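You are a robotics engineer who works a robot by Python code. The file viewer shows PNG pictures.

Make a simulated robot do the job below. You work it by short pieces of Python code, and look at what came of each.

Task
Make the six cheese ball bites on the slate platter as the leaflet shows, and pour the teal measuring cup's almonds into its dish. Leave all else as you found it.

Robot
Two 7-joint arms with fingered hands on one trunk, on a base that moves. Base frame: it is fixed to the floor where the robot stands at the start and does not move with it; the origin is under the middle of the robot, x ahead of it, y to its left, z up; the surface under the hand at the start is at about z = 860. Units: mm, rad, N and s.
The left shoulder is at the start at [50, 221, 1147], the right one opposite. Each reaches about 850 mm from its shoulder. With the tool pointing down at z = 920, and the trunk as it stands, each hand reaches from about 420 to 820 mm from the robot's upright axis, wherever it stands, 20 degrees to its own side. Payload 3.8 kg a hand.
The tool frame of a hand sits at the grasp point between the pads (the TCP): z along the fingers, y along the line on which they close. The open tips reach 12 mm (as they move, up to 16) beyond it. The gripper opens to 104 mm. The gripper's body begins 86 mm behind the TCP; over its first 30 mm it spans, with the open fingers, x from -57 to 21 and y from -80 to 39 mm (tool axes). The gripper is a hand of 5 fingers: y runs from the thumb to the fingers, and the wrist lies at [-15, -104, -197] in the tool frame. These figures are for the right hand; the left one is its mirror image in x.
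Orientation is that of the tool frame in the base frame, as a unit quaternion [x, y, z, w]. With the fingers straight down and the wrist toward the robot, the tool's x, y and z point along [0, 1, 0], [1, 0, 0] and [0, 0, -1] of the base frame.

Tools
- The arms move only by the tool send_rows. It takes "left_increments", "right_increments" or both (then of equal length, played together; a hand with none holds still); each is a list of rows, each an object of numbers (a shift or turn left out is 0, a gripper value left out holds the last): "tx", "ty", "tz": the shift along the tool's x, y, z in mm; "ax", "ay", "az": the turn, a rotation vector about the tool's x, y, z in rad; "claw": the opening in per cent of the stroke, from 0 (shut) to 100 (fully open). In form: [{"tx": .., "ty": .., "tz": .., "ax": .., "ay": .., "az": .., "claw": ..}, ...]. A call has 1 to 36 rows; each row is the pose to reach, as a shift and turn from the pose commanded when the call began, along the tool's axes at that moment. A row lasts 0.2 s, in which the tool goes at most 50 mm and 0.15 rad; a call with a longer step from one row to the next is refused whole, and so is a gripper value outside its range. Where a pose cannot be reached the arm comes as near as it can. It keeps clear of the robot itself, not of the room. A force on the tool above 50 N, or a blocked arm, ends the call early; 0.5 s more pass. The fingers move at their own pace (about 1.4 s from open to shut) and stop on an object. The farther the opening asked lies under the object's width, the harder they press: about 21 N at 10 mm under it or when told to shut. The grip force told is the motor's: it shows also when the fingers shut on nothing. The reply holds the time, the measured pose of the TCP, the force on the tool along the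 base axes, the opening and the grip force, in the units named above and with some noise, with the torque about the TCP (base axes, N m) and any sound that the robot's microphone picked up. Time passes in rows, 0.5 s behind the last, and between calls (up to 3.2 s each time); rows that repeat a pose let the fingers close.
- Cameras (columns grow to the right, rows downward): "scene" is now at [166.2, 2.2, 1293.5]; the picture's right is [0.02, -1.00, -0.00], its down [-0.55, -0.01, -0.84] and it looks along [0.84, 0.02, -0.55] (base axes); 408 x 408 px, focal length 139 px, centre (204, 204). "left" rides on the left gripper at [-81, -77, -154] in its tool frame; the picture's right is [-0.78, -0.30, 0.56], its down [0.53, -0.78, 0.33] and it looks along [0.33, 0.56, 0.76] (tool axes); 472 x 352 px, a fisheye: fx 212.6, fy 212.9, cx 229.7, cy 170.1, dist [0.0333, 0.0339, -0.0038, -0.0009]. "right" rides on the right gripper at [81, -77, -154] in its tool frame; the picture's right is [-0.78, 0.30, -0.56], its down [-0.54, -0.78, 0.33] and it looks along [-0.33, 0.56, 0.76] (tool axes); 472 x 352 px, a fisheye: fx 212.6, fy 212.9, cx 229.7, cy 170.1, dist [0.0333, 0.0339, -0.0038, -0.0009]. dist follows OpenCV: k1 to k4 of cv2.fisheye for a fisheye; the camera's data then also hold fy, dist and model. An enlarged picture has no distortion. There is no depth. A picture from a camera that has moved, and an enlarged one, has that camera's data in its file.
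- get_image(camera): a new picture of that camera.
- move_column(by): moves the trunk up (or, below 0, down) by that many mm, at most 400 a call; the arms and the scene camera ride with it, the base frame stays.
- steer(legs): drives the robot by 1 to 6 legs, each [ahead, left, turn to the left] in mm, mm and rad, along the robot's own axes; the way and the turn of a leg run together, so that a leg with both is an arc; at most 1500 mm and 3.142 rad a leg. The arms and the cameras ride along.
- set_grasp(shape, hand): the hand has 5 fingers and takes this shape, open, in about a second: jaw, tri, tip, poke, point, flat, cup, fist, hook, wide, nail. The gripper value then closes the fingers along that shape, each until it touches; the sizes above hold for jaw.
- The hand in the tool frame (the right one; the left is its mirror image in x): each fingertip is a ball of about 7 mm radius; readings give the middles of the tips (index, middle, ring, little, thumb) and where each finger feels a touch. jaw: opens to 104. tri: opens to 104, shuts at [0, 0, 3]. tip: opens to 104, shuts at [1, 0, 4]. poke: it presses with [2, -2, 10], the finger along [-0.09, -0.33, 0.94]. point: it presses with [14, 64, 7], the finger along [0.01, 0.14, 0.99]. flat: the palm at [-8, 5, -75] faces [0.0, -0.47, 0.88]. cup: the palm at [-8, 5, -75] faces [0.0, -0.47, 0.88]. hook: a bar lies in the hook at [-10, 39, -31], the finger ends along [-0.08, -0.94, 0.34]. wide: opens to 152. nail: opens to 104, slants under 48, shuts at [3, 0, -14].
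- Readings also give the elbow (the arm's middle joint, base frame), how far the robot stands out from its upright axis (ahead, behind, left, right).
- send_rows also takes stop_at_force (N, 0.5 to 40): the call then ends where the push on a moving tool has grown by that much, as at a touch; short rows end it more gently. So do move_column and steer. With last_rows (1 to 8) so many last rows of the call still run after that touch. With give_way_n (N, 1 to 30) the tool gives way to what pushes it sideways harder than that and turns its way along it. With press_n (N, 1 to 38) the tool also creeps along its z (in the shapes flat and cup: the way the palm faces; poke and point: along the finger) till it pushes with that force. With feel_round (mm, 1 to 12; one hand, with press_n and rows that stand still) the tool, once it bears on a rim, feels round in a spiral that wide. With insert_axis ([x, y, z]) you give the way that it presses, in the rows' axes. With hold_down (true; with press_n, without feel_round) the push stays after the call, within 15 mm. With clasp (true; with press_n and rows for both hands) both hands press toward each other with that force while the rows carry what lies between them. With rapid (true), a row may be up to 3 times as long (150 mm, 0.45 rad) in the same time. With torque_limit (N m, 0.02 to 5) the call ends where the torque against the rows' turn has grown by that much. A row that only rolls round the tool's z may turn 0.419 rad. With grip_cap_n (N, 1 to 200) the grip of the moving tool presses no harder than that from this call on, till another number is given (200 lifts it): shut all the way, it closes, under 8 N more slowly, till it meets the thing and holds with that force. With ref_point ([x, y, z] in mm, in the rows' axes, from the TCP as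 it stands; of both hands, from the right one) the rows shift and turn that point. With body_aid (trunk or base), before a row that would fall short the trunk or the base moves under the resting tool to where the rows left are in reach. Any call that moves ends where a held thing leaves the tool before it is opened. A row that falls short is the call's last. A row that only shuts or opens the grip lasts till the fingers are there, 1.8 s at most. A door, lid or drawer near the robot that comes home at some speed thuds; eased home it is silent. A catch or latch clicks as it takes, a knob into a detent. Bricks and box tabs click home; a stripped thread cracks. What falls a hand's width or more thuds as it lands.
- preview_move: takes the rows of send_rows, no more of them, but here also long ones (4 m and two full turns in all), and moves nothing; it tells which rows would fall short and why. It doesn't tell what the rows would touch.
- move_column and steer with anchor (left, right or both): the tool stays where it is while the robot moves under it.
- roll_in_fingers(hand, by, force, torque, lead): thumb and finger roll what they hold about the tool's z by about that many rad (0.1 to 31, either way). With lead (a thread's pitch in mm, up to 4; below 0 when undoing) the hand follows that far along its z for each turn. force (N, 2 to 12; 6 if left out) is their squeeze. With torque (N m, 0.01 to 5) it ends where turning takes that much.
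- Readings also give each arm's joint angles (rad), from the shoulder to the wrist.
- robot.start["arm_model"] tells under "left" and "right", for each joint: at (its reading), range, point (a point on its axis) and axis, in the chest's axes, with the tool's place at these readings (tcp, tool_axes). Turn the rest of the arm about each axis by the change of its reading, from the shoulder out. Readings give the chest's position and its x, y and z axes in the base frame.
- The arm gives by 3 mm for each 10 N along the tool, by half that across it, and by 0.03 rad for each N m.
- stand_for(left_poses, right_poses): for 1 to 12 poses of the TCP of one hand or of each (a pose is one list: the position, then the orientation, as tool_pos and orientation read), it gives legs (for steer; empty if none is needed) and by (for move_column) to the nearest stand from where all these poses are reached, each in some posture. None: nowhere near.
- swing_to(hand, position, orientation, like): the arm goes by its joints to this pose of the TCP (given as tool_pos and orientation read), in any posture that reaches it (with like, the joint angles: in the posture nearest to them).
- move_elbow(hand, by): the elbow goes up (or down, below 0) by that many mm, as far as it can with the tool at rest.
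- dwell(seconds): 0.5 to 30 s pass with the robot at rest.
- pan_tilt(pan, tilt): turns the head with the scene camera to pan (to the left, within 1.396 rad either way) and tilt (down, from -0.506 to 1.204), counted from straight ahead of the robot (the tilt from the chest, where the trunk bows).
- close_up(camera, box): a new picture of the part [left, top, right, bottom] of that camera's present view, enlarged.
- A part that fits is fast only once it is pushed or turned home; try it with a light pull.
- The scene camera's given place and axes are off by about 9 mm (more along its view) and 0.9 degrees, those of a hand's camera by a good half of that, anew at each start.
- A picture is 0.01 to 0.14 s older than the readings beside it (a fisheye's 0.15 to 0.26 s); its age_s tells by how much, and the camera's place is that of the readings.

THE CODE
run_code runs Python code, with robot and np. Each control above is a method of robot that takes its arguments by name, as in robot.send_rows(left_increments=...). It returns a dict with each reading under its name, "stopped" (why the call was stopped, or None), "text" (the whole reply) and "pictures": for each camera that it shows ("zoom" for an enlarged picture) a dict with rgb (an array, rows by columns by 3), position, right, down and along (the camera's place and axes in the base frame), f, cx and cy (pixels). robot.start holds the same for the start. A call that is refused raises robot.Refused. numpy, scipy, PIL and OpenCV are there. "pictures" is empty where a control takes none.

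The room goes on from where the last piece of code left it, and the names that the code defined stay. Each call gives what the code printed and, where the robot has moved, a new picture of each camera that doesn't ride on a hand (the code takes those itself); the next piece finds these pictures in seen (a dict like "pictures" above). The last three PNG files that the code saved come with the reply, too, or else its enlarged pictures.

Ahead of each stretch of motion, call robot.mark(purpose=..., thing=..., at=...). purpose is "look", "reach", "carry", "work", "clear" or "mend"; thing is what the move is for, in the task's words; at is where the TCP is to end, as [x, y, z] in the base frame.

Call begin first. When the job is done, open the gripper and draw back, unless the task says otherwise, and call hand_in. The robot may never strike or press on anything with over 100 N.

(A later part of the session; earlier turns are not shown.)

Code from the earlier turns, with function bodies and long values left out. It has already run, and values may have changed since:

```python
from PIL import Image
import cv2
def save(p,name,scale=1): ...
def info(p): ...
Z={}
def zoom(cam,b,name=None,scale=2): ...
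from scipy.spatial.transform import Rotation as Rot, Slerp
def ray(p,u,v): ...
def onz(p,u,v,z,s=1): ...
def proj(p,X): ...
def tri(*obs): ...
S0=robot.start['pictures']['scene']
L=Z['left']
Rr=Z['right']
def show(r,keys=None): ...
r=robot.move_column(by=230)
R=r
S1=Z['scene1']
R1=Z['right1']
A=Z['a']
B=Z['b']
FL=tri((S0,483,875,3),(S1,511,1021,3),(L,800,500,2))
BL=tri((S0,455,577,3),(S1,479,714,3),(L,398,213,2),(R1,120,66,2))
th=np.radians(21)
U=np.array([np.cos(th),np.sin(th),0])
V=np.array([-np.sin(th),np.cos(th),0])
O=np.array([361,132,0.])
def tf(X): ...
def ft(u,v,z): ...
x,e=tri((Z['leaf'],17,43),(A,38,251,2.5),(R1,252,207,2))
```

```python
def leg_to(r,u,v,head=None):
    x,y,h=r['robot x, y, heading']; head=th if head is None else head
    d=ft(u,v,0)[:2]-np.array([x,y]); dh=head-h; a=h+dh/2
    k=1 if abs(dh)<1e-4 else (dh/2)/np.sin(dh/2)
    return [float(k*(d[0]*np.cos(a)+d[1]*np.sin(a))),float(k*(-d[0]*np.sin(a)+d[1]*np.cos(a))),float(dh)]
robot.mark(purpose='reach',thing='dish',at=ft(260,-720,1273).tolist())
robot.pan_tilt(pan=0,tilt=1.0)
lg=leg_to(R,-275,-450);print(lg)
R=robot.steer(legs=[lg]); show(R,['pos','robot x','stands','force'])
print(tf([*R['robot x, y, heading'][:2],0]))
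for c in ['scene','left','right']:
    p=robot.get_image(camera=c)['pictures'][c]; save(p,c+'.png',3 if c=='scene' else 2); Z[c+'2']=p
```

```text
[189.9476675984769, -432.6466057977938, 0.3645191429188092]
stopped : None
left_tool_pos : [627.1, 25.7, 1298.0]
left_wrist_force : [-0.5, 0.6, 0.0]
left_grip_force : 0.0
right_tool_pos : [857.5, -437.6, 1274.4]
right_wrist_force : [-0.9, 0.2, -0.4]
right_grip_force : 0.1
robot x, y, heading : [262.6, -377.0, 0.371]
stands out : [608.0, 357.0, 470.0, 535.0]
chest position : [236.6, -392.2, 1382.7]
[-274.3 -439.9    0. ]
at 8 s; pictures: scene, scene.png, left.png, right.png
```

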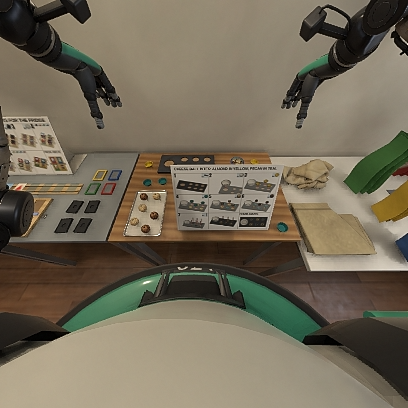

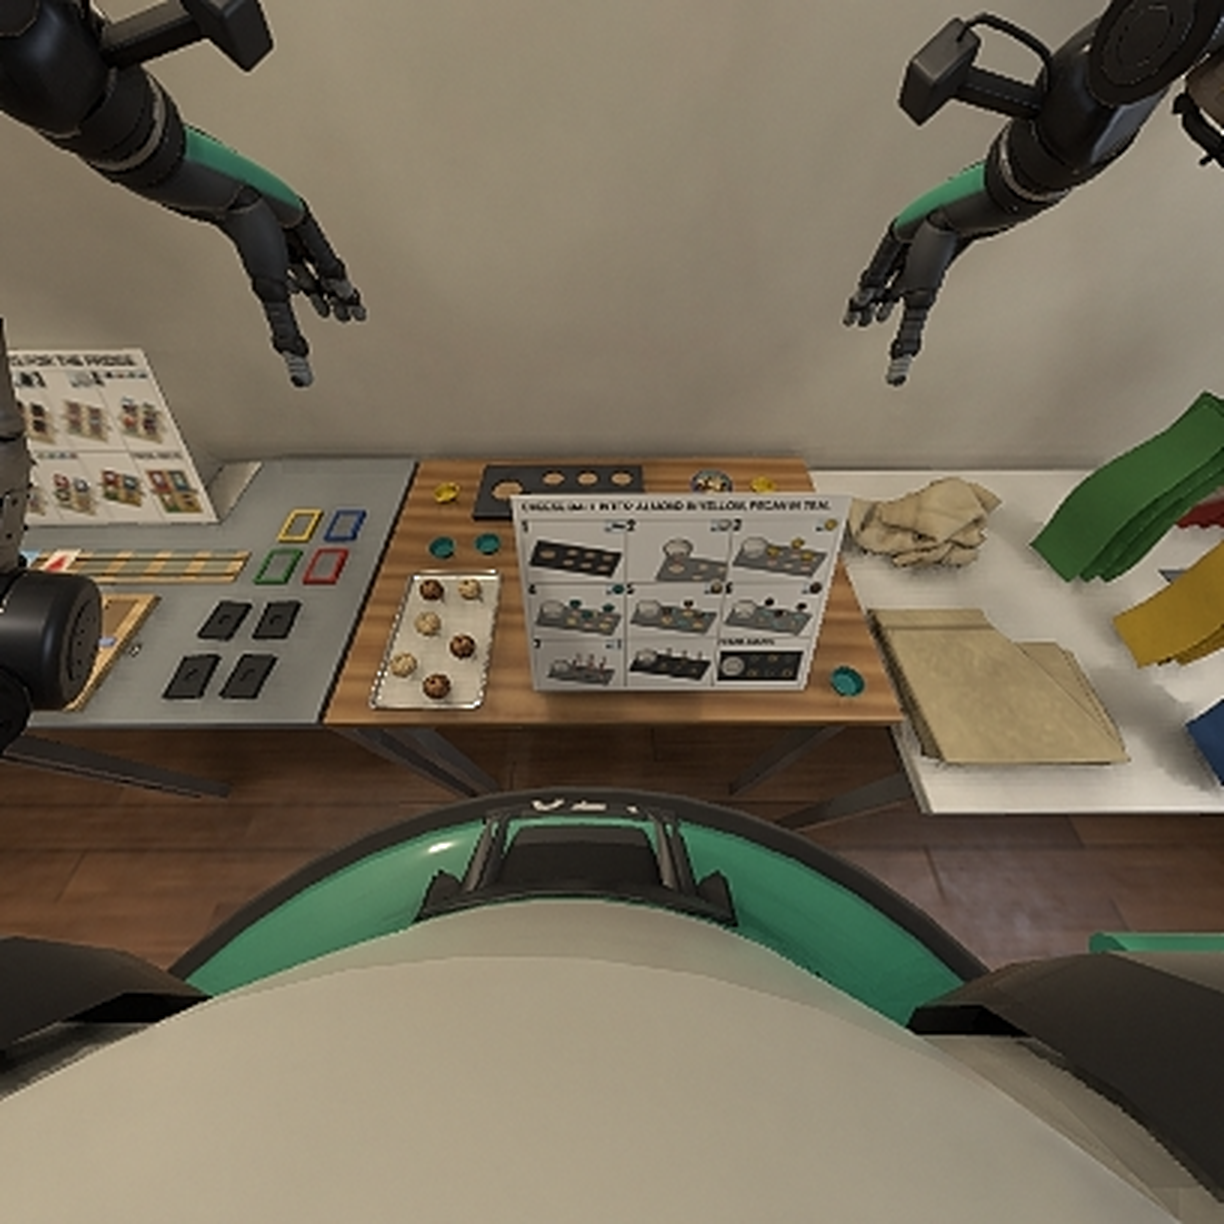

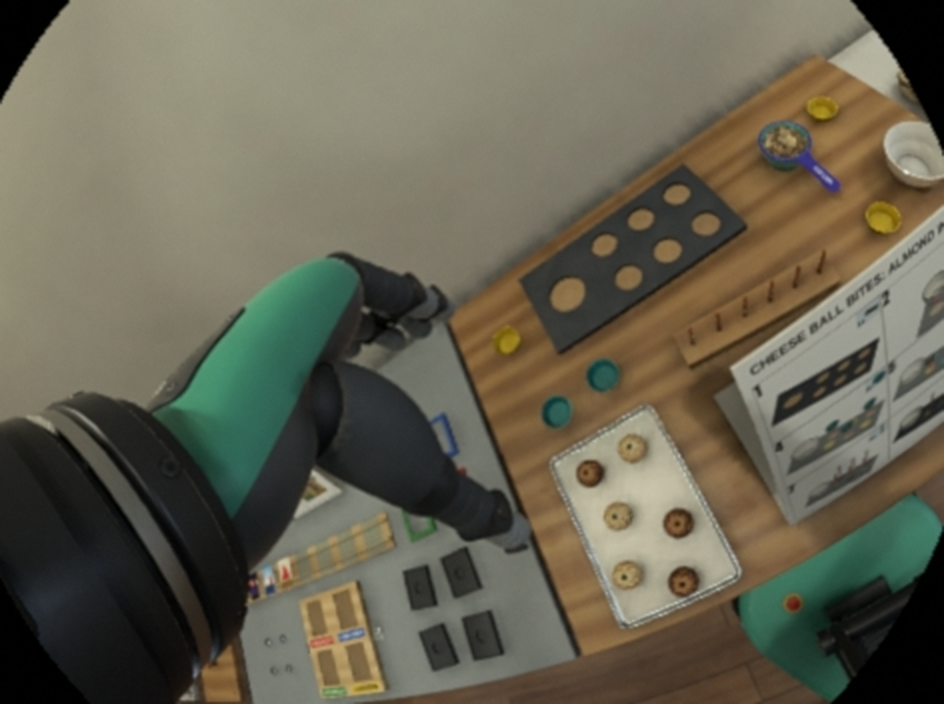

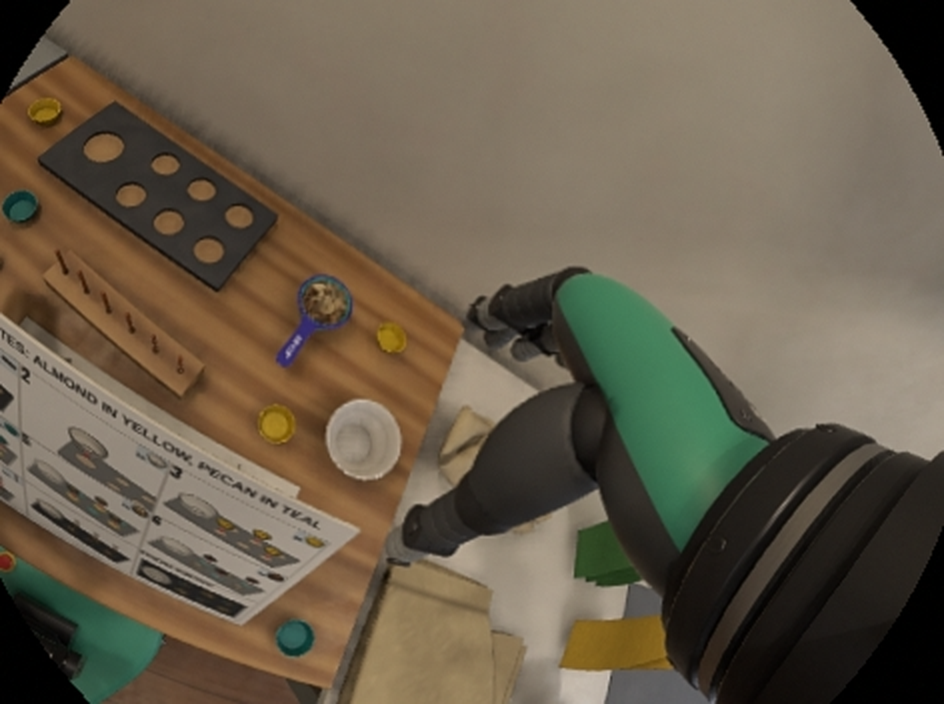

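```python
zoom('right',[115,125,225,250],'r2a');zoom('right',[10,40,150,205],'r2b');zoom('left',[365,35,471,130],'l2a')
for n in ['r2a','r2b','l2a']: print(info(Z[n]))
```

```text
{'position': [756.7, -390.2, 1428.5], 'right': [0.558, -0.6164, 0.5555], 'down': [-0.5318, -0.7796, -0.331], 'along': [0.637, -0.1107, -0.7628], 'f': 710.4, 'cx': 462.9, 'cy': 166.7, 'age_s': 0.212, 'rgb': (472, 472, 3)}
{'position': [756.7, -390.2, 1428.5], 'right': [0.558, -0.6164, 0.5555], 'down': [-0.5318, -0.7796, -0.331], 'along': [0.637, -0.1107, -0.7628], 'f': 354.3, 'cx': 611.7, 'cy': 374.7, 'age_s': 0.212, 'rgb': (472, 472, 3)}
{'position': [586.4, -77.4, 1452.5], 'right': [0.0008, -0.8308, -0.5567], 'down': [-0.9194, 0.2184, -0.3274], 'along': [0.3935, 0.5121, -0.7636], 'f': 244.8, 'cx': -53.1, 'cy': 524.7, 'age_s': 0.236, 'rgb': (472, 472, 3)}
at 8 s; pictures: r2a.png, r2b.png, l2a.png
```

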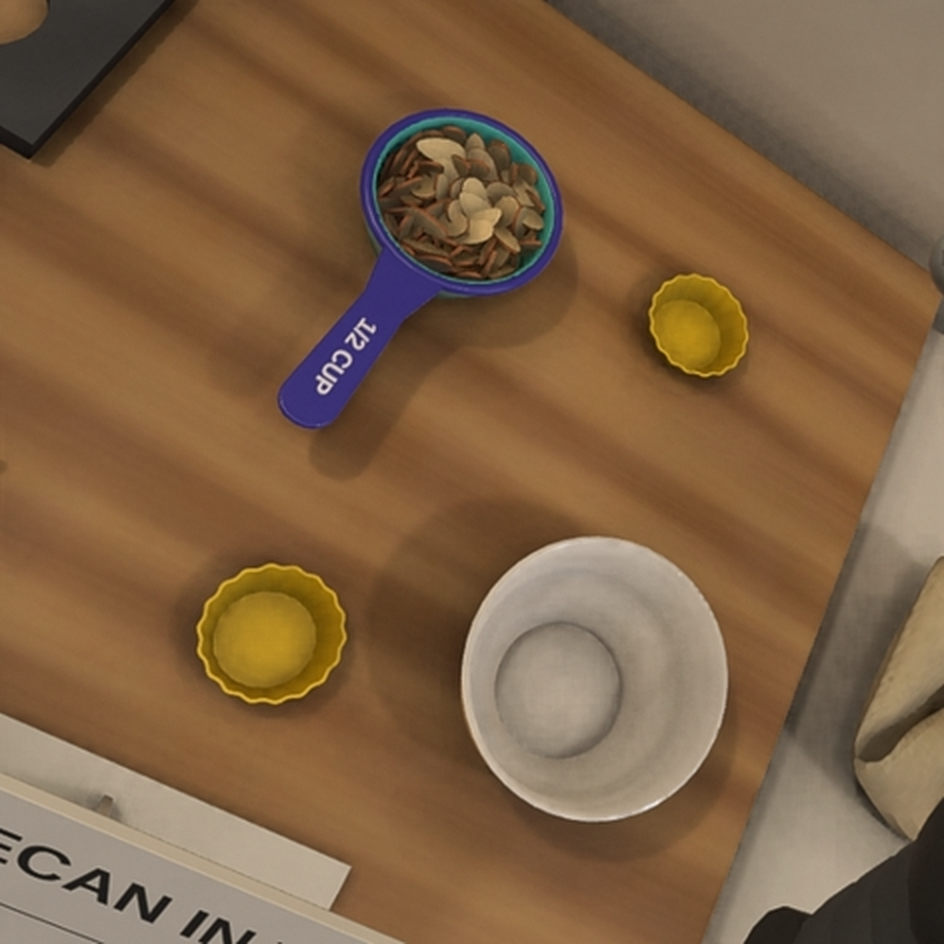

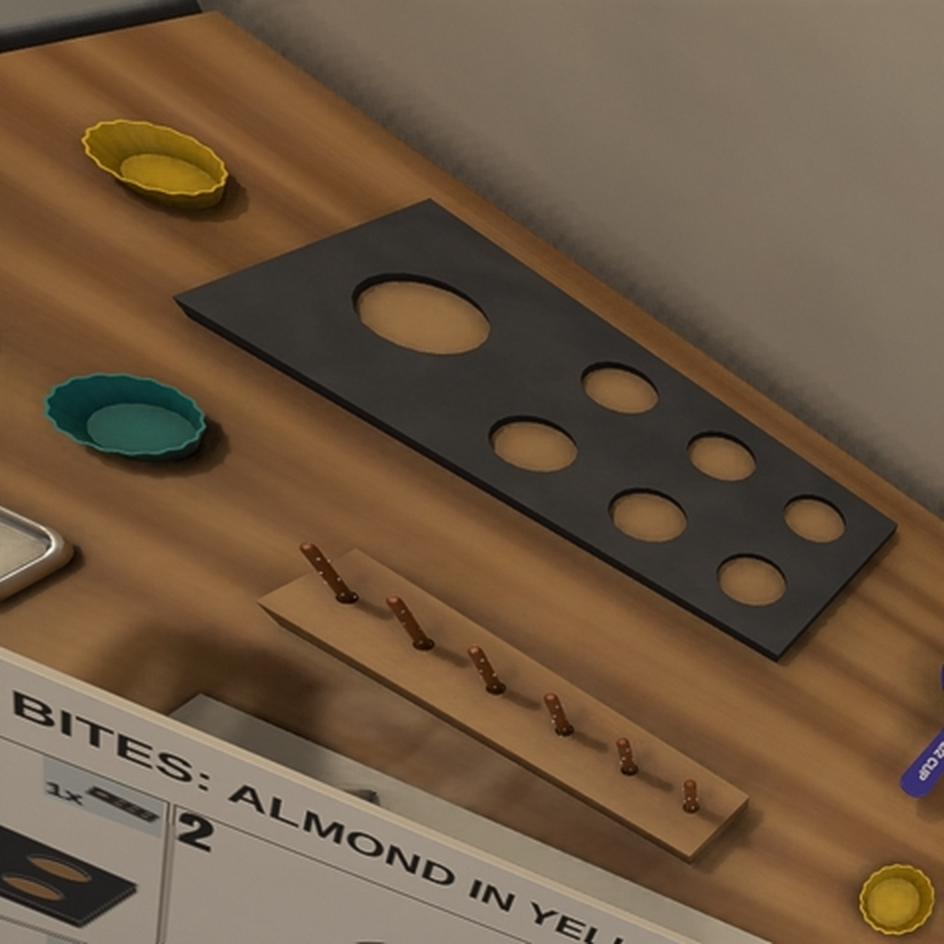

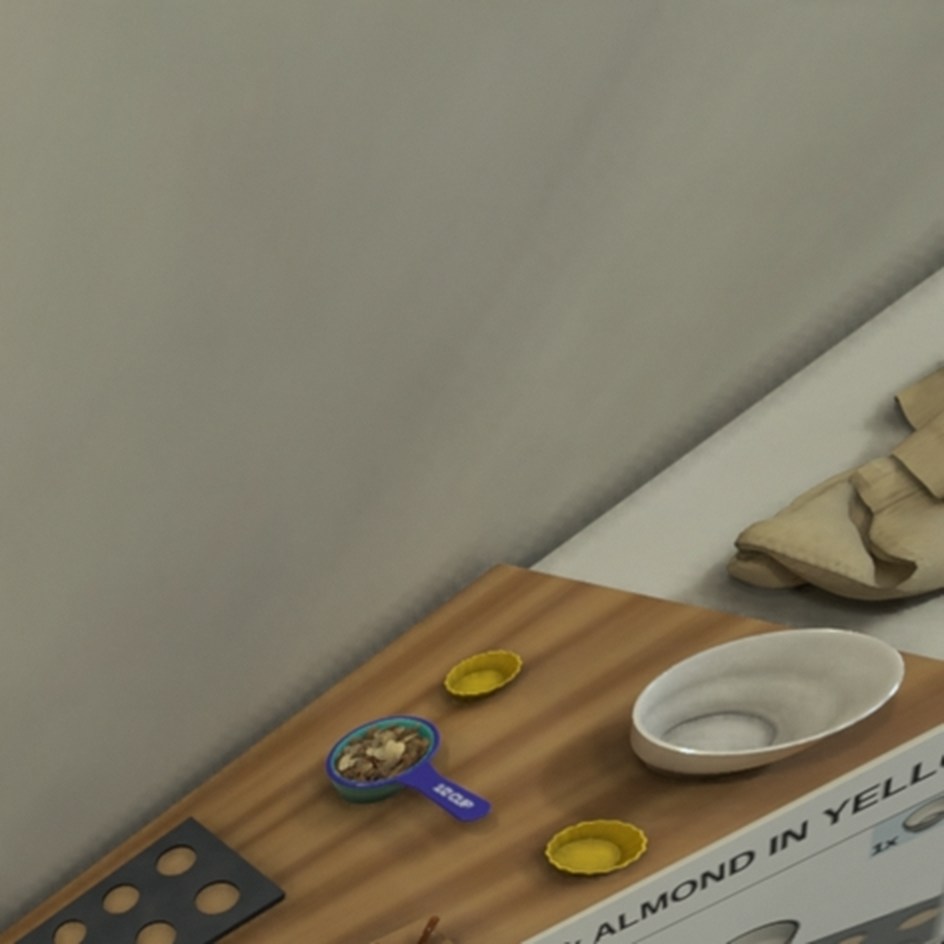

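```python
zoom('left',[240,70,385,220],'l2b');zoom('left',[330,110,440,210],'l2c');zoom('left',[260,190,390,320],'l2d')
```

```text
at 8 s; pictures: l2b.png, l2c.png, l2d.png
```

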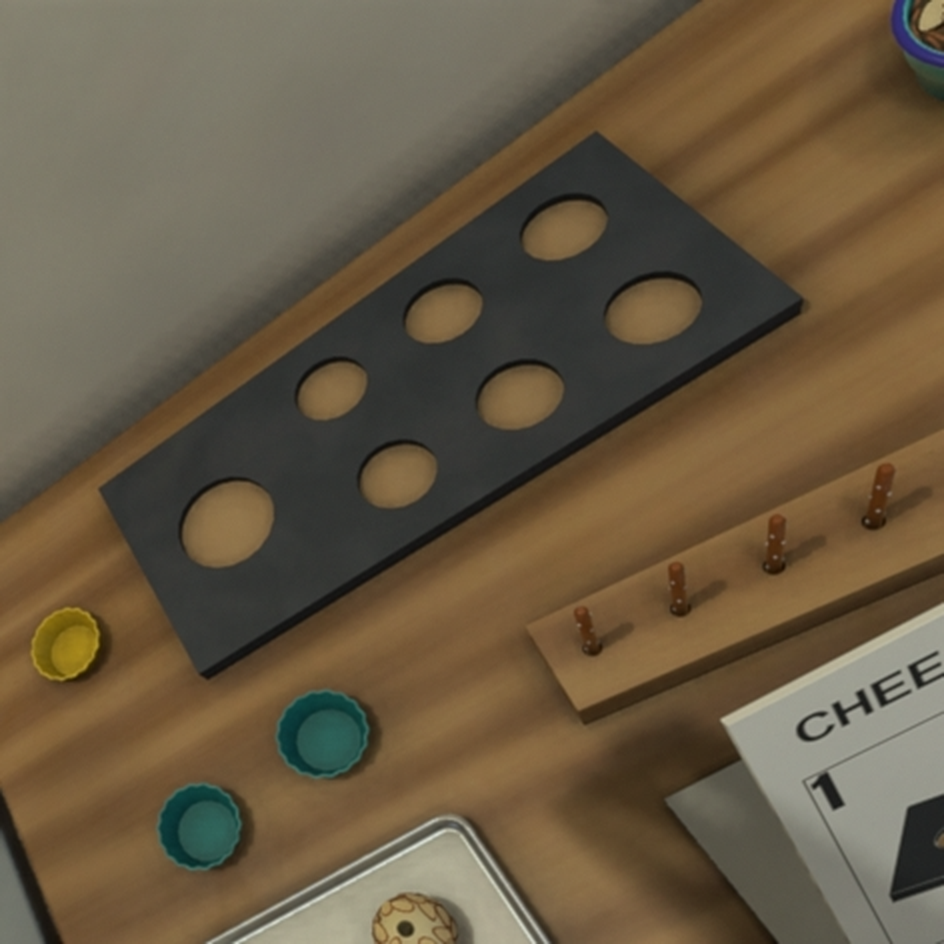

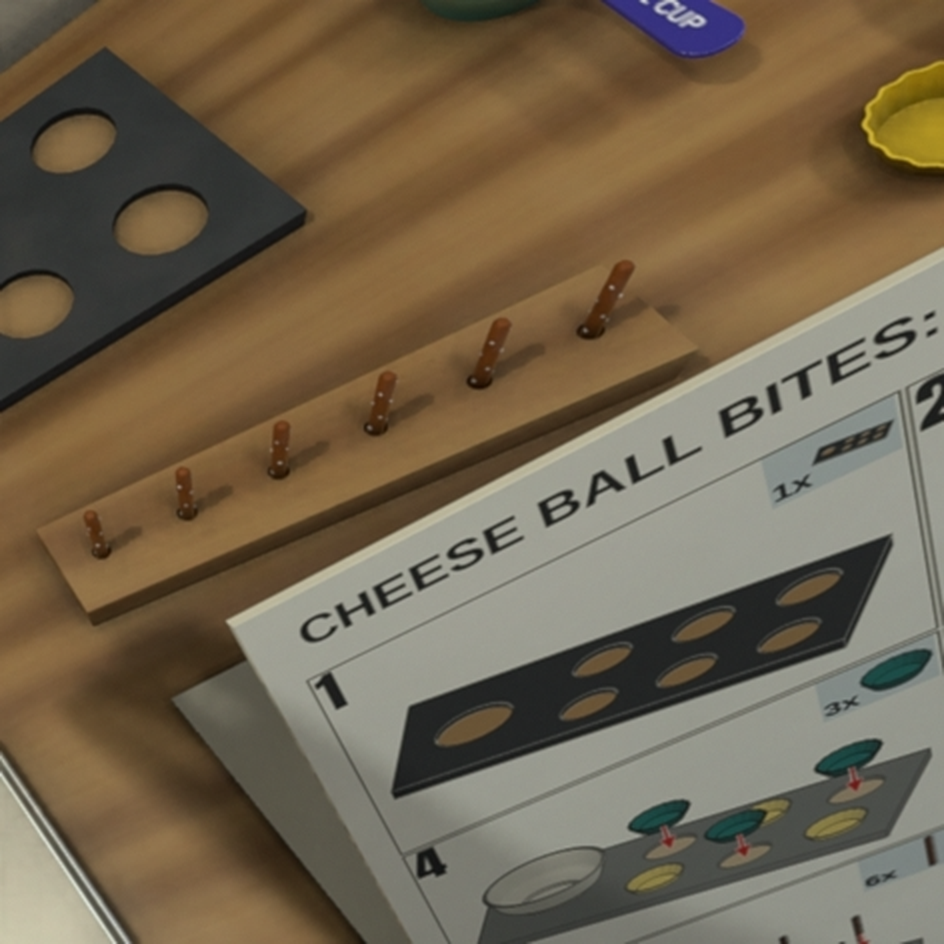

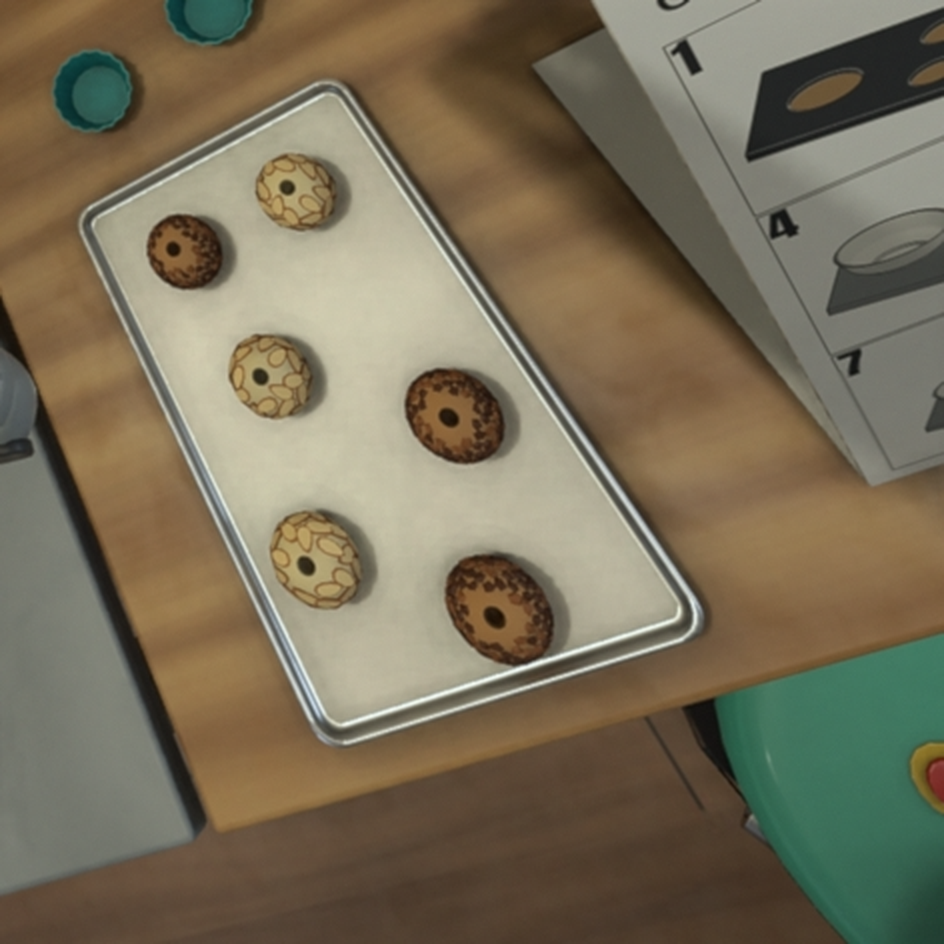

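```python
from scipy.optimize import least_squares
Z['A1']=A;Z['B1']=B;Z['L0']=L;Z['R0']=Rr;Z['S0']=S0
CAM={'A1':'scene','B1':'right','L0':'left','R0':'right','S0':'scene','tab':'scene','leaf':'scene','scene1':'scene','right1':'right','scene2':'scene','left2':'left','right2':'right','r2a':'right','r2b':'right','l2a':'left','l2b':'left','l2c':'left','l2d':'left'}
_z0=zoom
def zoom(cam,b,name=None,scale=2):
    p=_z0(cam,b,name,scale); p['cam']=cam
    if name: CAM[name]=cam
    return p
for k,c in CAM.items(): Z[k]['cam']=c
SC={'A1':2.5,'S0':3,'scene1':3,'scene2':3,'tab':1,'leaf':1}
OBS={
'pFL':[('r2b',174,298),('l2b',203,674),('right1',162,164),('tab',137,100.5)],
'pBL':[('r2b',430,199),('l2b',99,488),('tab',120,54.5),('L0',470,133)],
'pBR':[('r2b',897,525),('l2b',596,131),('l2c',104,48),('l2a',190,817),('B1',177,64)],
'pFR':[('r2b',777,656),('l2b',803,299),('l2c',305,210),('l2a',286,895),('r2a',29,149),('B1',136,386)],
'big':[('r2b',421,314),('l2b',227,522.5),('tab',164,69),('L0',530,112),('R0',240,20),('right1',213,137.5)],
'b1':[('r2b',620,387.5),('l2b',331.5,388.5),('tab',212,50),('L0',548,64),('right1',273,140.5)],
'b2':[('r2b',722,456),('l2b',443.5,311),('tab',252,43.5),('L0',576,33),('right1',312,154.5)],
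'b3':[('r2b',815,518),('l2b',564,227.5),('l2c',74,141),('tab',290,37),('right1',349,167.5)],
'f1':[('r2b',533,443.5),('l2b',398,473.5),('tab',228,70),('L0',588,69),('right1',261,171)],
'f2':[('r2b',648,515),('l2b',520,394.5),('tab',270,63),('L0',616,36),('right1',303,185)],
'f3':[('r2b',752.5,579.5),('l2b',653.5,307.5),('l2c',160.5,219.5),('tab',310,56),('right1',343,200)],
'rFL':[('r2b',257,602),('l2b',582,711),('l2c',90,612)],
'rBL':[('r2b',355,548),('l2b',527,629),('l2c',37,531)],
'rFR':[('r2b',690,859),('l2c',700,349)],
'h1':[('r2b',347,597),('l2b',592,649),('l2c',101,551.5)],
'h2':[('r2b',423,643),('l2b',680,609),('l2c',187,513)],
'h3':[('r2b',495,688),('l2b',773.5,567),('l2c',279,471.5)],
'h4':[('r2b',564,730),('l2b',873.5,522),('l2c',376.5,428)],
'h5':[('r2b',629,769),('l2c',480.5,381)],
'h6':[('r2b',691,807),('l2c',591,330.5)],
's1':[('r2b',307,548),('l2b',581,611),('l2c',91,515),('tab',280,74)],
's2':[('r2b',393,602),('l2b',676,567),('l2c',183,472),('tab',308,71)],
's3':[('r2b',475,651),('l2b',778,520),('l2c',282,426),('tab',335,67)],
's4':[('r2b',550,698),('l2b',886,469),('l2c',388,377)],
's5':[('r2b',623,743),('l2c',502,324)],
's6':[('r2b',690,785),('l2c',625,266)],
'P1':[('tab',143,170),('L0',654,222),('R0',48,117),('l2d',173,248.5)],
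'A1':[('tab',197,156),('L0',692,167),('R0',120,134),('l2d',287.5,187.5),('l2b',405,929)],
'A2':[('tab',166,208),('L0',727,246),('R0',17,183),('l2d',261,376.5)],
'P2':[('tab',240,221),('L0',810,208),('R0',73,249),('l2d',449,417)],
'A3':[('tab',164,270),('L0',796,312),('l2d',306,566)],
'P3':[('tab',242,283),('L0',873,270),('R0',8,331),('l2d',494,617)],
'Y1':[('r2b',155,159),('l2b',65.5,644),('tab',86,85),('right1',138,118),('L0',476,181)],
'T1':[('l2b',199.5,827),('l2d',92.5,91),('tab',119.5,136),('L0',573,203),('R0',101,64),('right1',114,195)],
'T2':[('l2b',322.5,734),('r2b',125.5,415),('tab',180,120.5),('L0',608,145),('R0',181,80),('right1',171,203.5)],
'Y2':[('r2a',699,325.5),('l2a',483,673),('B1',678,422.5),('A1',374,157)],
'Y3':[('r2a',272,633.5),('l2a',596.5,846),('r2b',897,899)],
'T3':[('right2',294.5,638.5),('scene2',848,681),('scene1',928,793),('S0',1000,646)],
'dish':[('r2a',595,678.5),('l2a',762,692)],
'dishbot':[('r2a',559,690),('l2a',718,735)],
'mcup':[('r2a',463,202),('l2a',383,751),('B1',490,344),('A1',256,180)],
'mC':[('r2a',347,358),('l2a',453,797),('B1',480,508)],
'lTL':[('leaf',17,42),('A1',38,250),('right1',252,207),('l2b',721,719),('l2c',227,622),('scene2',510,495)],
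'lTR':[('right2',360,529),('scene2',851,497)],
'lBL':[('leaf',66,374),('R0',208,388),('l2d',871,485),('scene2',534,690)],
'lBR':[('A1',959,709),('scene2',808,689),('right2',241,624),('leaf',386,270)],
'lbaseL':[('tab',290.5,154),('l2b',665,800),('l2c',172,701),('l2d',532,66),('L0',745,106)],
'tBR':[('A1',400,72),('B1',831,333),('l2a',501,563)],
'tBL':[('r2b',217,12),('tab',25,65),('right1',120,66)],
}
CAL={c:np.zeros(6) for c in ['scene','left','right']}
def corr(p,cal=None):
    c=(cal or CAL)[p['cam']]; M=np.array([p['right'],p['down'],p['along']],float).T
    uu,_,vv=np.linalg.svd(M); M=uu@vv
    q=dict(p); q['position']=np.array(p['position'])+M@c[:3]; M2=M@Rot.from_rotvec(c[3:]).as_matrix()
    q['right'],q['down'],q['along']=M2.T; return q
def BA(OBS,verbose=True,extra=None):
    names=list(OBS); X0=[]
    for n in names: X0.append(tri(*[(corr(Z[k]),u,v,SC.get(k,2)) for k,u,v in OBS[n]])[0])
    keys=sorted({k for n in names for k,_,_ in OBS[n]}); cams=['scene','left','right']
    idx={k:[(i,u,v) for i,n in enumerate(names) for kk,u,v in OBS[n] if kk==k] for k in keys}
    grp={}
    for k in keys: grp.setdefault((Z[k]['cam'],)+tuple(np.round(np.array(Z[k]['position'])/6).astype(int)),[]).append(k)
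    gi={k:i for i,g in enumerate(grp.values()) for k in g}; ng=len(grp)
    def res(x,rep=False):
        cal={c:x[6*i:6*i+6]*[1,1,1,1e-3,1e-3,1e-3] for i,c in enumerate(cams)}; G=x[18:18+6*ng].reshape(-1,6); X=x[18+6*ng:].reshape(-1,3); out=[]
        for k in keys:
            c=Z[k]['cam']; q=corr(Z[k],{c:cal[c]+G[gi[k]]*[1,1,1,1e-3,1e-3,1e-3]}); a=np.array(idx[k]); s=SC.get(k,2)
            e=proj(q,X[a[:,0].astype(int)])*s-a[:,1:]-0.5*0
            if rep:
                for (i,_,_),ee in zip(idx[k],e):
                    if np.linalg.norm(ee)>2.5: print('  big residual',k,names[i],ee)
            out.append(e.ravel()/(1.0 if s>1 else 0.7))
        out.append(x[:6]/[5,5,7,9,9,9]);out.append(x[6:12]/[3,3,4,5,5,5]);out.append(x[12:18]/[3,3,4,5,5,5]);out.append((G/[.4,.4,.4,.8,.8,.8]).ravel())
        if extra: out.append(extra(cal,dict(zip(names,X))))
        return np.concatenate(out)
    x0=np.r_[np.concatenate([CAL[c]*[1,1,1,1e3,1e3,1e3] for c in cams]),np.zeros(6*ng),np.ravel(X0)]
    s=least_squares(res,x0,loss='soft_l1',f_scale=1.5); r=res(s.x,verbose)
    for i,c in enumerate(cams): CAL[c]=s.x[6*i:6*i+6]*[1,1,1,1e-3,1e-3,1e-3]
    cov=np.linalg.inv(s.jac.T@s.jac); sd=np.sqrt(np.diag(cov))
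    print('rms',np.sqrt(np.mean(r**2)));print(s.x[:18].reshape(3,6));print(sd[:18].reshape(3,6))
    if verbose: print(s.x[18:18+6*ng].reshape(-1,6),list(grp.values()))
    return dict(zip(names,s.x[18+6*ng:].reshape(-1,3))),dict(zip(names,sd[18+6*ng:].reshape(-1,3)))
PT,SD=BA(OBS)
for n in PT: print(n,tf(PT[n]),SD[n])
```

```text
big residual L0 A1 [-3.4  0.2]
  big residual R0 lBL [-1.6  2.2]
  big residual l2c pFR [1.6 2. ]
  big residual r2a pFR [ 0.7 -2.6]
  big residual right1 pFL [-0.9 -2.4]
  big residual right1 tBL [ 3.7 -0.8]
  big residual scene2 lBR [-4.2  0.2]
rms 0.8020483449823695
[[ 9.2  4.2 17.3 -1.8 -8.5 -6.9]
 [-1.   4.1 -3.7 -2.3 -4.2  5.7]
 [ 1.  -5.1 -2.7 -8.7  2.  -7.6]]
[[2.6 2.6 2.  2.6 2.5 2.2]
 [2.1 2.  2.1 2.1 2.4 2.3]
 [2.  2.4 2.1 2.7 2.  2.2]]
[[-0.1 -0.   0.   0.   0.1 -0.1]
 [ 0.2  0.1 -0.  -0.8  0.3  0.5]
 [-0.3 -0.   0.3 -0.1 -0.4  0.2]
 [ 0.1  0.1 -0.  -0.1  0.   0.2]
 [ 0.1  0.1 -0.  -0.2 -0.2 -0.2]
 [ 0.3  0.1 -0.3  0.   0.3 -0.1]
 [-0.2 -0.3  0.   0.7 -0.3 -1.1]
 [ 0.1 -0.1  0.   0.2 -0.   0.3]] [['A1', 'scene1'], ['B1', 'right1'], ['L0'], ['R0'], ['S0', 'leaf', 'tab'], ['l2a', 'l2b', 'l2c', 'l2d'], ['r2a', 'r2b', 'right2'], ['scene2']]
pFL [ 424.  -162.   870.4] [1.6 2.  3.1]
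pBL [ 584.4 -160.8  870.2] [1.6 1.9 3.3]
pBR [ 586.7 -510.7  869.5] [2.1 2.  3.4]
pFR [ 425.8 -510.9  868.9] [1.7 2.1 3.1]
big [ 503.3 -220.8  870.9] [1.6 1.8 3.1]
b1 [ 543.1 -315.8  870.3] [1.6 1.9 3.2]
b2 [ 543.1 -390.1  870.4] [1.7 1.9 3.2]
b3 [ 543.1 -464.   870.6] [1.8 2.  3.3]
f1 [ 466.3 -316.4  871.4] [1.6 1.9 3.1]
f2 [ 466.9 -390.4  870.8] [1.6 1.9 3.1]
f3 [ 467.6 -464.7  869.9] [1.7 2.  3.1]
rFL [ 295.1 -316.2  883.8] [1.6 1.9 2.9]
rBL [ 344.2 -319.5  883.7] [1.6 1.9 3. ]
rFR [ 274.5 -555.1  882.2] [1.8 2.2 3.1]
h1 [ 318.8 -336.8  883.8] [1.6 1.9 3. ]
h2 [ 315.1 -376.8  884.5] [1.6 2.  2.9]
h3 [ 311.4 -416.8  884.7] [1.6 2.  2.9]
h4 [ 307.9 -456.8  884.3] [1.7 2.  3. ]
h5 [ 304.4 -496.8  884.9] [1.7 2.1 3. ]
h6 [ 301.2 -536.8  884.3] [1.8 2.1 3. ]
s1 [ 318.5 -337.4  936.8] [1.6 1.9 2.8]
s2 [ 315.  -377.1  936.4] [1.6 1.9 2.8]
s3 [ 311.7 -417.1  936.1] [1.6 2.  2.8]
s4 [ 308.2 -456.8  935.9] [1.6 2.  2.8]
s5 [ 304.9 -497.1  934.8] [1.7 2.1 2.9]
s6 [ 301.3 -537.   935.4] [1.7 2.1 2.9]
P1 [ 235.6 -128.5  897.3] [1.7 1.9 2.8]
A1 [ 238.3 -195.3  898.1] [1.6 1.9 2.8]
A2 [ 166.2 -139.3  897.9] [1.7 1.9 2.8]
P2 [ 124.4 -205.9  897.8] [1.7 2.  2.7]
A3 [  91.1 -118.6  897.2] [1.8 2.  2.7]
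P3 [  55.5 -181.2  896.3] [1.8 2.1 2.7]
Y1 [492.9 -93.6 872.6] [1.6 1.8 3.2]
T1 [ 340.9 -120.2  873.1] [1.6 1.8 3. ]
T2 [ 352.9 -205.3  872.3] [1.5 1.8 2.9]
Y2 [ 517.6 -765.3  871.3] [2.2 2.4 3.5]
Y3 [ 310.7 -676.   873.1] [1.9 2.3 3.3]
T3 [  71.8 -813.8  871.2] [2.4 2.8 3.3]
dish [ 340.4 -781.4  911.1] [2.1 2.4 3.4]
dishbot [ 342.3 -782.4  869. ] [2.2 2.5 3.7]
mcup [ 489.1 -647.3  898.3] [1.9 2.2 3.2]
mC [ 405.7 -643.5  899.1] [1.9 2.2 3.2]
lTL [ 207.1 -324.3 1122.1] [1.7 1.9 2.5]
lTR [ 215.6 -747.8 1111.5] [2.5 2.4 3.3]
lBL [  55.6 -326.8  861. ] [1.8 2.2 2.8]
lBR [  62.1 -748.   860.3] [2.4 2.7 3. ]
lbaseL [ 246.7 -322.9  861.3] [1.7 2.  2.9]
tBR [ 634.  -880.8  854.4] [6.7 3.7 5.7]
tBL [619.9  -5.1 855.8] [1.8 2.3 3.5]
at 8 s; pictures: none, as the robot has not moved
```

```python
def pz(k,u,v,z): return tf(onz(corr(Z[k]),u,v,z,SC.get(k,2)))
def circ(k,pts,z):
    P=np.array([pz(k,u,v,z)[:2] for u,v in pts]); A_=np.c_[2*P,np.ones(len(P))]; s=np.linalg.lstsq(A_,(P**2).sum(1),rcond=None)[0]; r=np.sqrt(s[2]+s[:2]@s[:2])
    return s[:2],round(2*r,1),np.round(np.linalg.norm(P-s[:2],axis=1)-r,1)
print('Y3 rim',circ('r2a',[(197,632),(272,563),(347,630),(272,704),(218,585),(326,683)],873))
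print('Y3 bot',circ('r2a',[(214,640),(265,591),(316,640),(265,688)],860))
print('Y2 rim',circ('r2a',[(649,318),(692,273),(749,335),(705,378)],872))
print('T2 rim',circ('l2b',[(276,737),(322,690),(370,730),(324,779)],872.5))
print('dish rim',circ('r2a',[(463,680),(595,536),(728,680),(595,821),(500,578),(690,778)],911))
print('dish bot',circ('r2a',[(496,690),(559,622),(622,690),(559,759)],869))
print('mcup',circ('r2a',[(361,190),(447,109),(565,212),(480,296),(535,145)],898.5))
print('handle',[pz('r2a',u,v,899) for u,v in [(277,402),(332,423),(301,425),(368,282),(405,322),(383,248),(441,292)]])
print('big',circ('l2b',[(179,530),(232,477),(275,515),(222,568)],870.5))
print('f1',circ('l2b',[(358,479),(403,439),(438,468),(393,508)],870.5))
print('f3',circ('l2b',[(604,315),(663,270),(703,299),(644,345)],870.5))
print('ball A1',circ('l2d',[(255,187),(293,153),(337,195),(298,230)],880))
print('ball P2',circ('l2d',[(404,410),(447,367),(504,422),(462,464)],880))
print('ball A3',circ('l2d',[(269,550),(305,510),(362,570),(325,610)],880))
print('hole A2',circ('l2d',[(252.5,376),(261,367),(269.5,377),(261,386)],898))
print('hole P3',circ('l2d',[(483,616),(493,605),(505,618),(495,629)],897))
print('stick',pz('l2c',379,380,934)-pz('l2c',396,381,934), 'rack hole',circ('l2c',[(364,429),(377,421),(389,427),(376,435)],884))
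print('tray',[pz('l2d',u,v,868) for u,v in [(75,212),(335,72),(715,635),(325,752)]])
def Rm(r,h): return Rot.from_quat(r[h+'_orientation']).as_matrix()
def tips(r,h): return np.array(r[h+'_tool_pos'])+np.array(r[h+'_fingertips'])@Rm(r,h).T
def overlay(k,pts,name=None,rad=None,col=(255,0,0),lines=None):
    q=corr(Z[k]); s=SC.get(k,2); im=cv2.resize(q['rgb'].astype(np.uint8),None,fx=s,fy=s,interpolation=cv2.INTER_CUBIC)
    for X in pts:
        uv=proj(q,X)*s-.5; rr=2 if rad is None else rad*q['f']*s/((X-q['position'])@q['along'])
        cv2.circle(im,(int(uv[0]*16),int(uv[1]*16)),int(rr*16),col,1,cv2.LINE_AA,4)
    for ln in (lines or []):
        uv=proj(q,np.array(ln))*s-.5; cv2.polylines(im,[(uv*16).astype(np.int32)],False,(0,255,255),1,cv2.LINE_AA,4)
    Image.fromarray(im).save((name or k)+'.png')
zoom('right',[180,130,320,290],'fr');overlay('fr',tips(R,'right'),rad=7)
zoom('left',[150,130,290,290],'fl');overlay('fl',tips(R,'left'),rad=7)
```

```text
Y3 rim (array([ 311.1, -677. ]), np.float64(51.0), array([-0.3, -0.1, -0.4, -0.3,  0.4,  0.6]))
Y3 bot (array([ 310.8, -676.9]), np.float64(35.1), array([-0.2,  0.2, -0.2,  0.2]))
Y2 rim (array([ 517.7, -766.2]), np.float64(51.1), array([-0.2,  0.2, -0.2,  0.2]))
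T2 rim (array([ 353.4, -204.8]), np.float64(50.8), array([ 0.1, -0.1,  0.1, -0.1]))
dish rim (array([ 343. , -783.7]), np.float64(105.8), array([-0.3, -0.1, -0.1,  0.1,  0.3,  0. ]))
dish bot (array([ 342.2, -783.4]), np.float64(53.0), array([-0.4,  0.4, -0.4,  0.4]))
mcup (array([ 490.6, -649.2]), np.float64(83.5), array([ 0.2, -0.5, -0.2, -0.1,  0.5]))
handle [array([ 376.9, -632.7,  899. ]), array([ 380.2, -652.6,  899. ]), array([ 373.8, -644. ,  899. ]), array([ 436.1, -635.1,  899. ]), array([ 429.8, -654.7,  899. ]), array([ 451.8, -632.6,  899. ]), array([ 448.8, -659.9,  899. ])]
big (array([ 505. , -220.2]), np.float64(62.2), array([-0.,  0., -0.,  0.]))
f1 (array([ 467.5, -315.9]), np.float64(43.7), array([-0.,  0., -0.,  0.]))
f3 (array([ 468.2, -463.9]), np.float64(44.4), array([-0.3,  0.3, -0.3,  0.3]))
ball A1 (array([ 239.2, -195.1]), np.float64(39.4), array([ 0.3, -0.3,  0.3, -0.3]))
ball P2 (array([ 125.1, -205.8]), np.float64(39.5), array([-0. ,  0. , -0.1,  0.1]))
ball A3 (array([  91.8, -118.4]), np.float64(39.9), array([ 0.1, -0.1,  0.1, -0.1]))
hole A2 (array([ 166.9, -139.2]), np.float64(8.2), array([-0.1,  0.1, -0.1,  0.1]))
hole P3 (array([  55.6, -180.6]), np.float64(8.2), array([-0.1,  0.1, -0.2,  0.1]))
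stick [3.8 3.8 0. ] rack hole (array([ 308.3, -456.6]), np.float64(7.8), array([ 0.4, -0.4,  0.4, -0.4]))
tray [array([283.9, -76.6, 868. ]), array([ 286.6, -243.1,  868. ]), array([  27. , -247.9,  868. ]), array([ 24. , -80.6, 868. ])]
at 8 s; pictures: fr.png, fl.png
```

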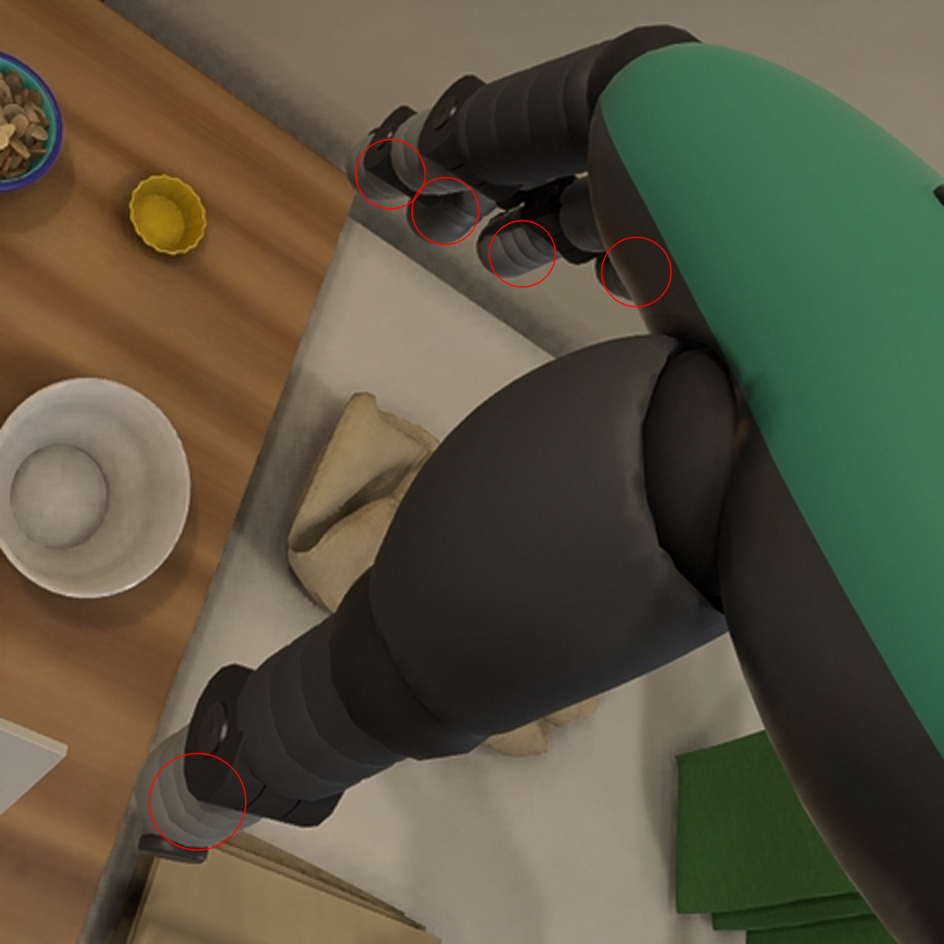

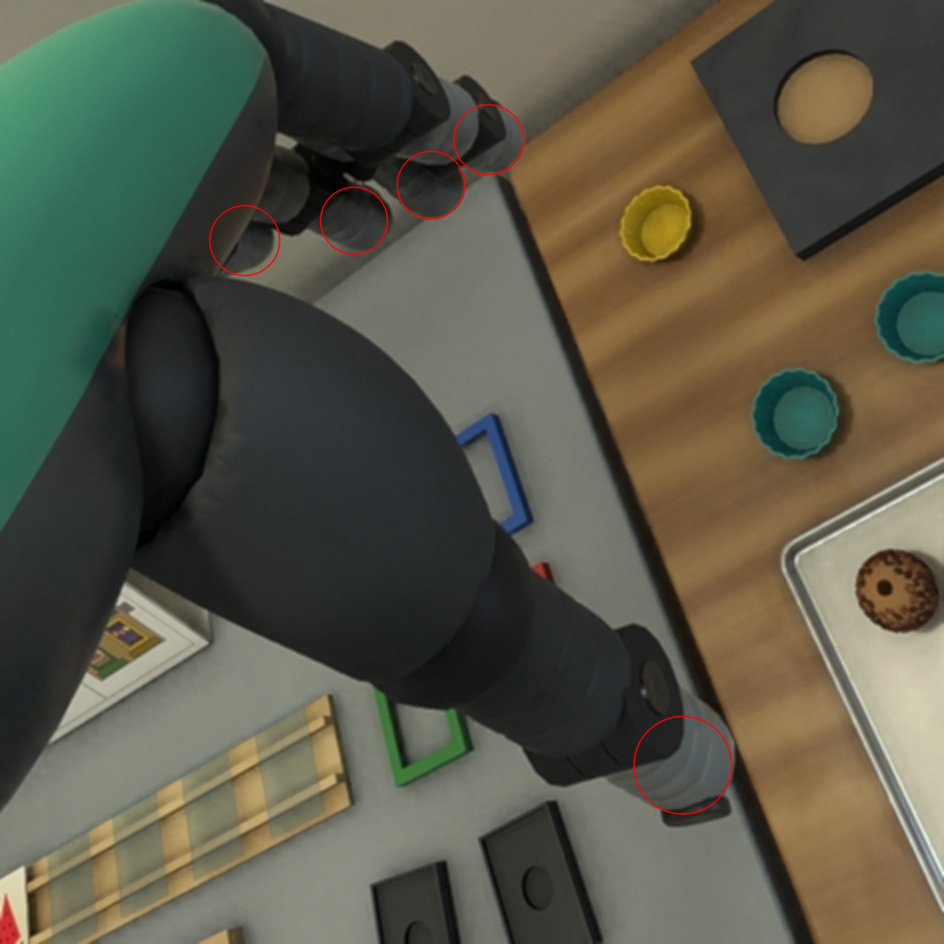

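```python
def zoomdir(cam,X,half,name,scale=2):
    # enlarged picture round a world point; half = half width in source pixels
    p=robot.get_image(camera=cam)['pictures'][cam]; p['cam']=cam; uv=proj(corr(p),np.array(X,float)); H,W=p['rgb'].shape[:2]
    l=np.clip(uv[0]-half,0,W-2*half); t=np.clip(uv[1]-half,0,H-2*half)
    return zoom(cam,[l,t,l+2*half,t+2*half],name,scale)
def cropsave(k,box,name,s=8,gamma=0.6):
    a=Z[k]['rgb'][box[1]:box[3],box[0]:box[2]].astype(float)/255
    Image.fromarray((a**gamma*255).astype(np.uint8)).resize((a.shape[1]*s,a.shape[0]*s),Image.LANCZOS).save(name+'.png')
cropsave('L0',[355,230,472,352],'a');cropsave('left2',[355,230,472,352],'b')
zoom('scene',[70,225,330,300],'legs',3)
```

```text
at 8 s; pictures: a.png, b.png, legs.png
```

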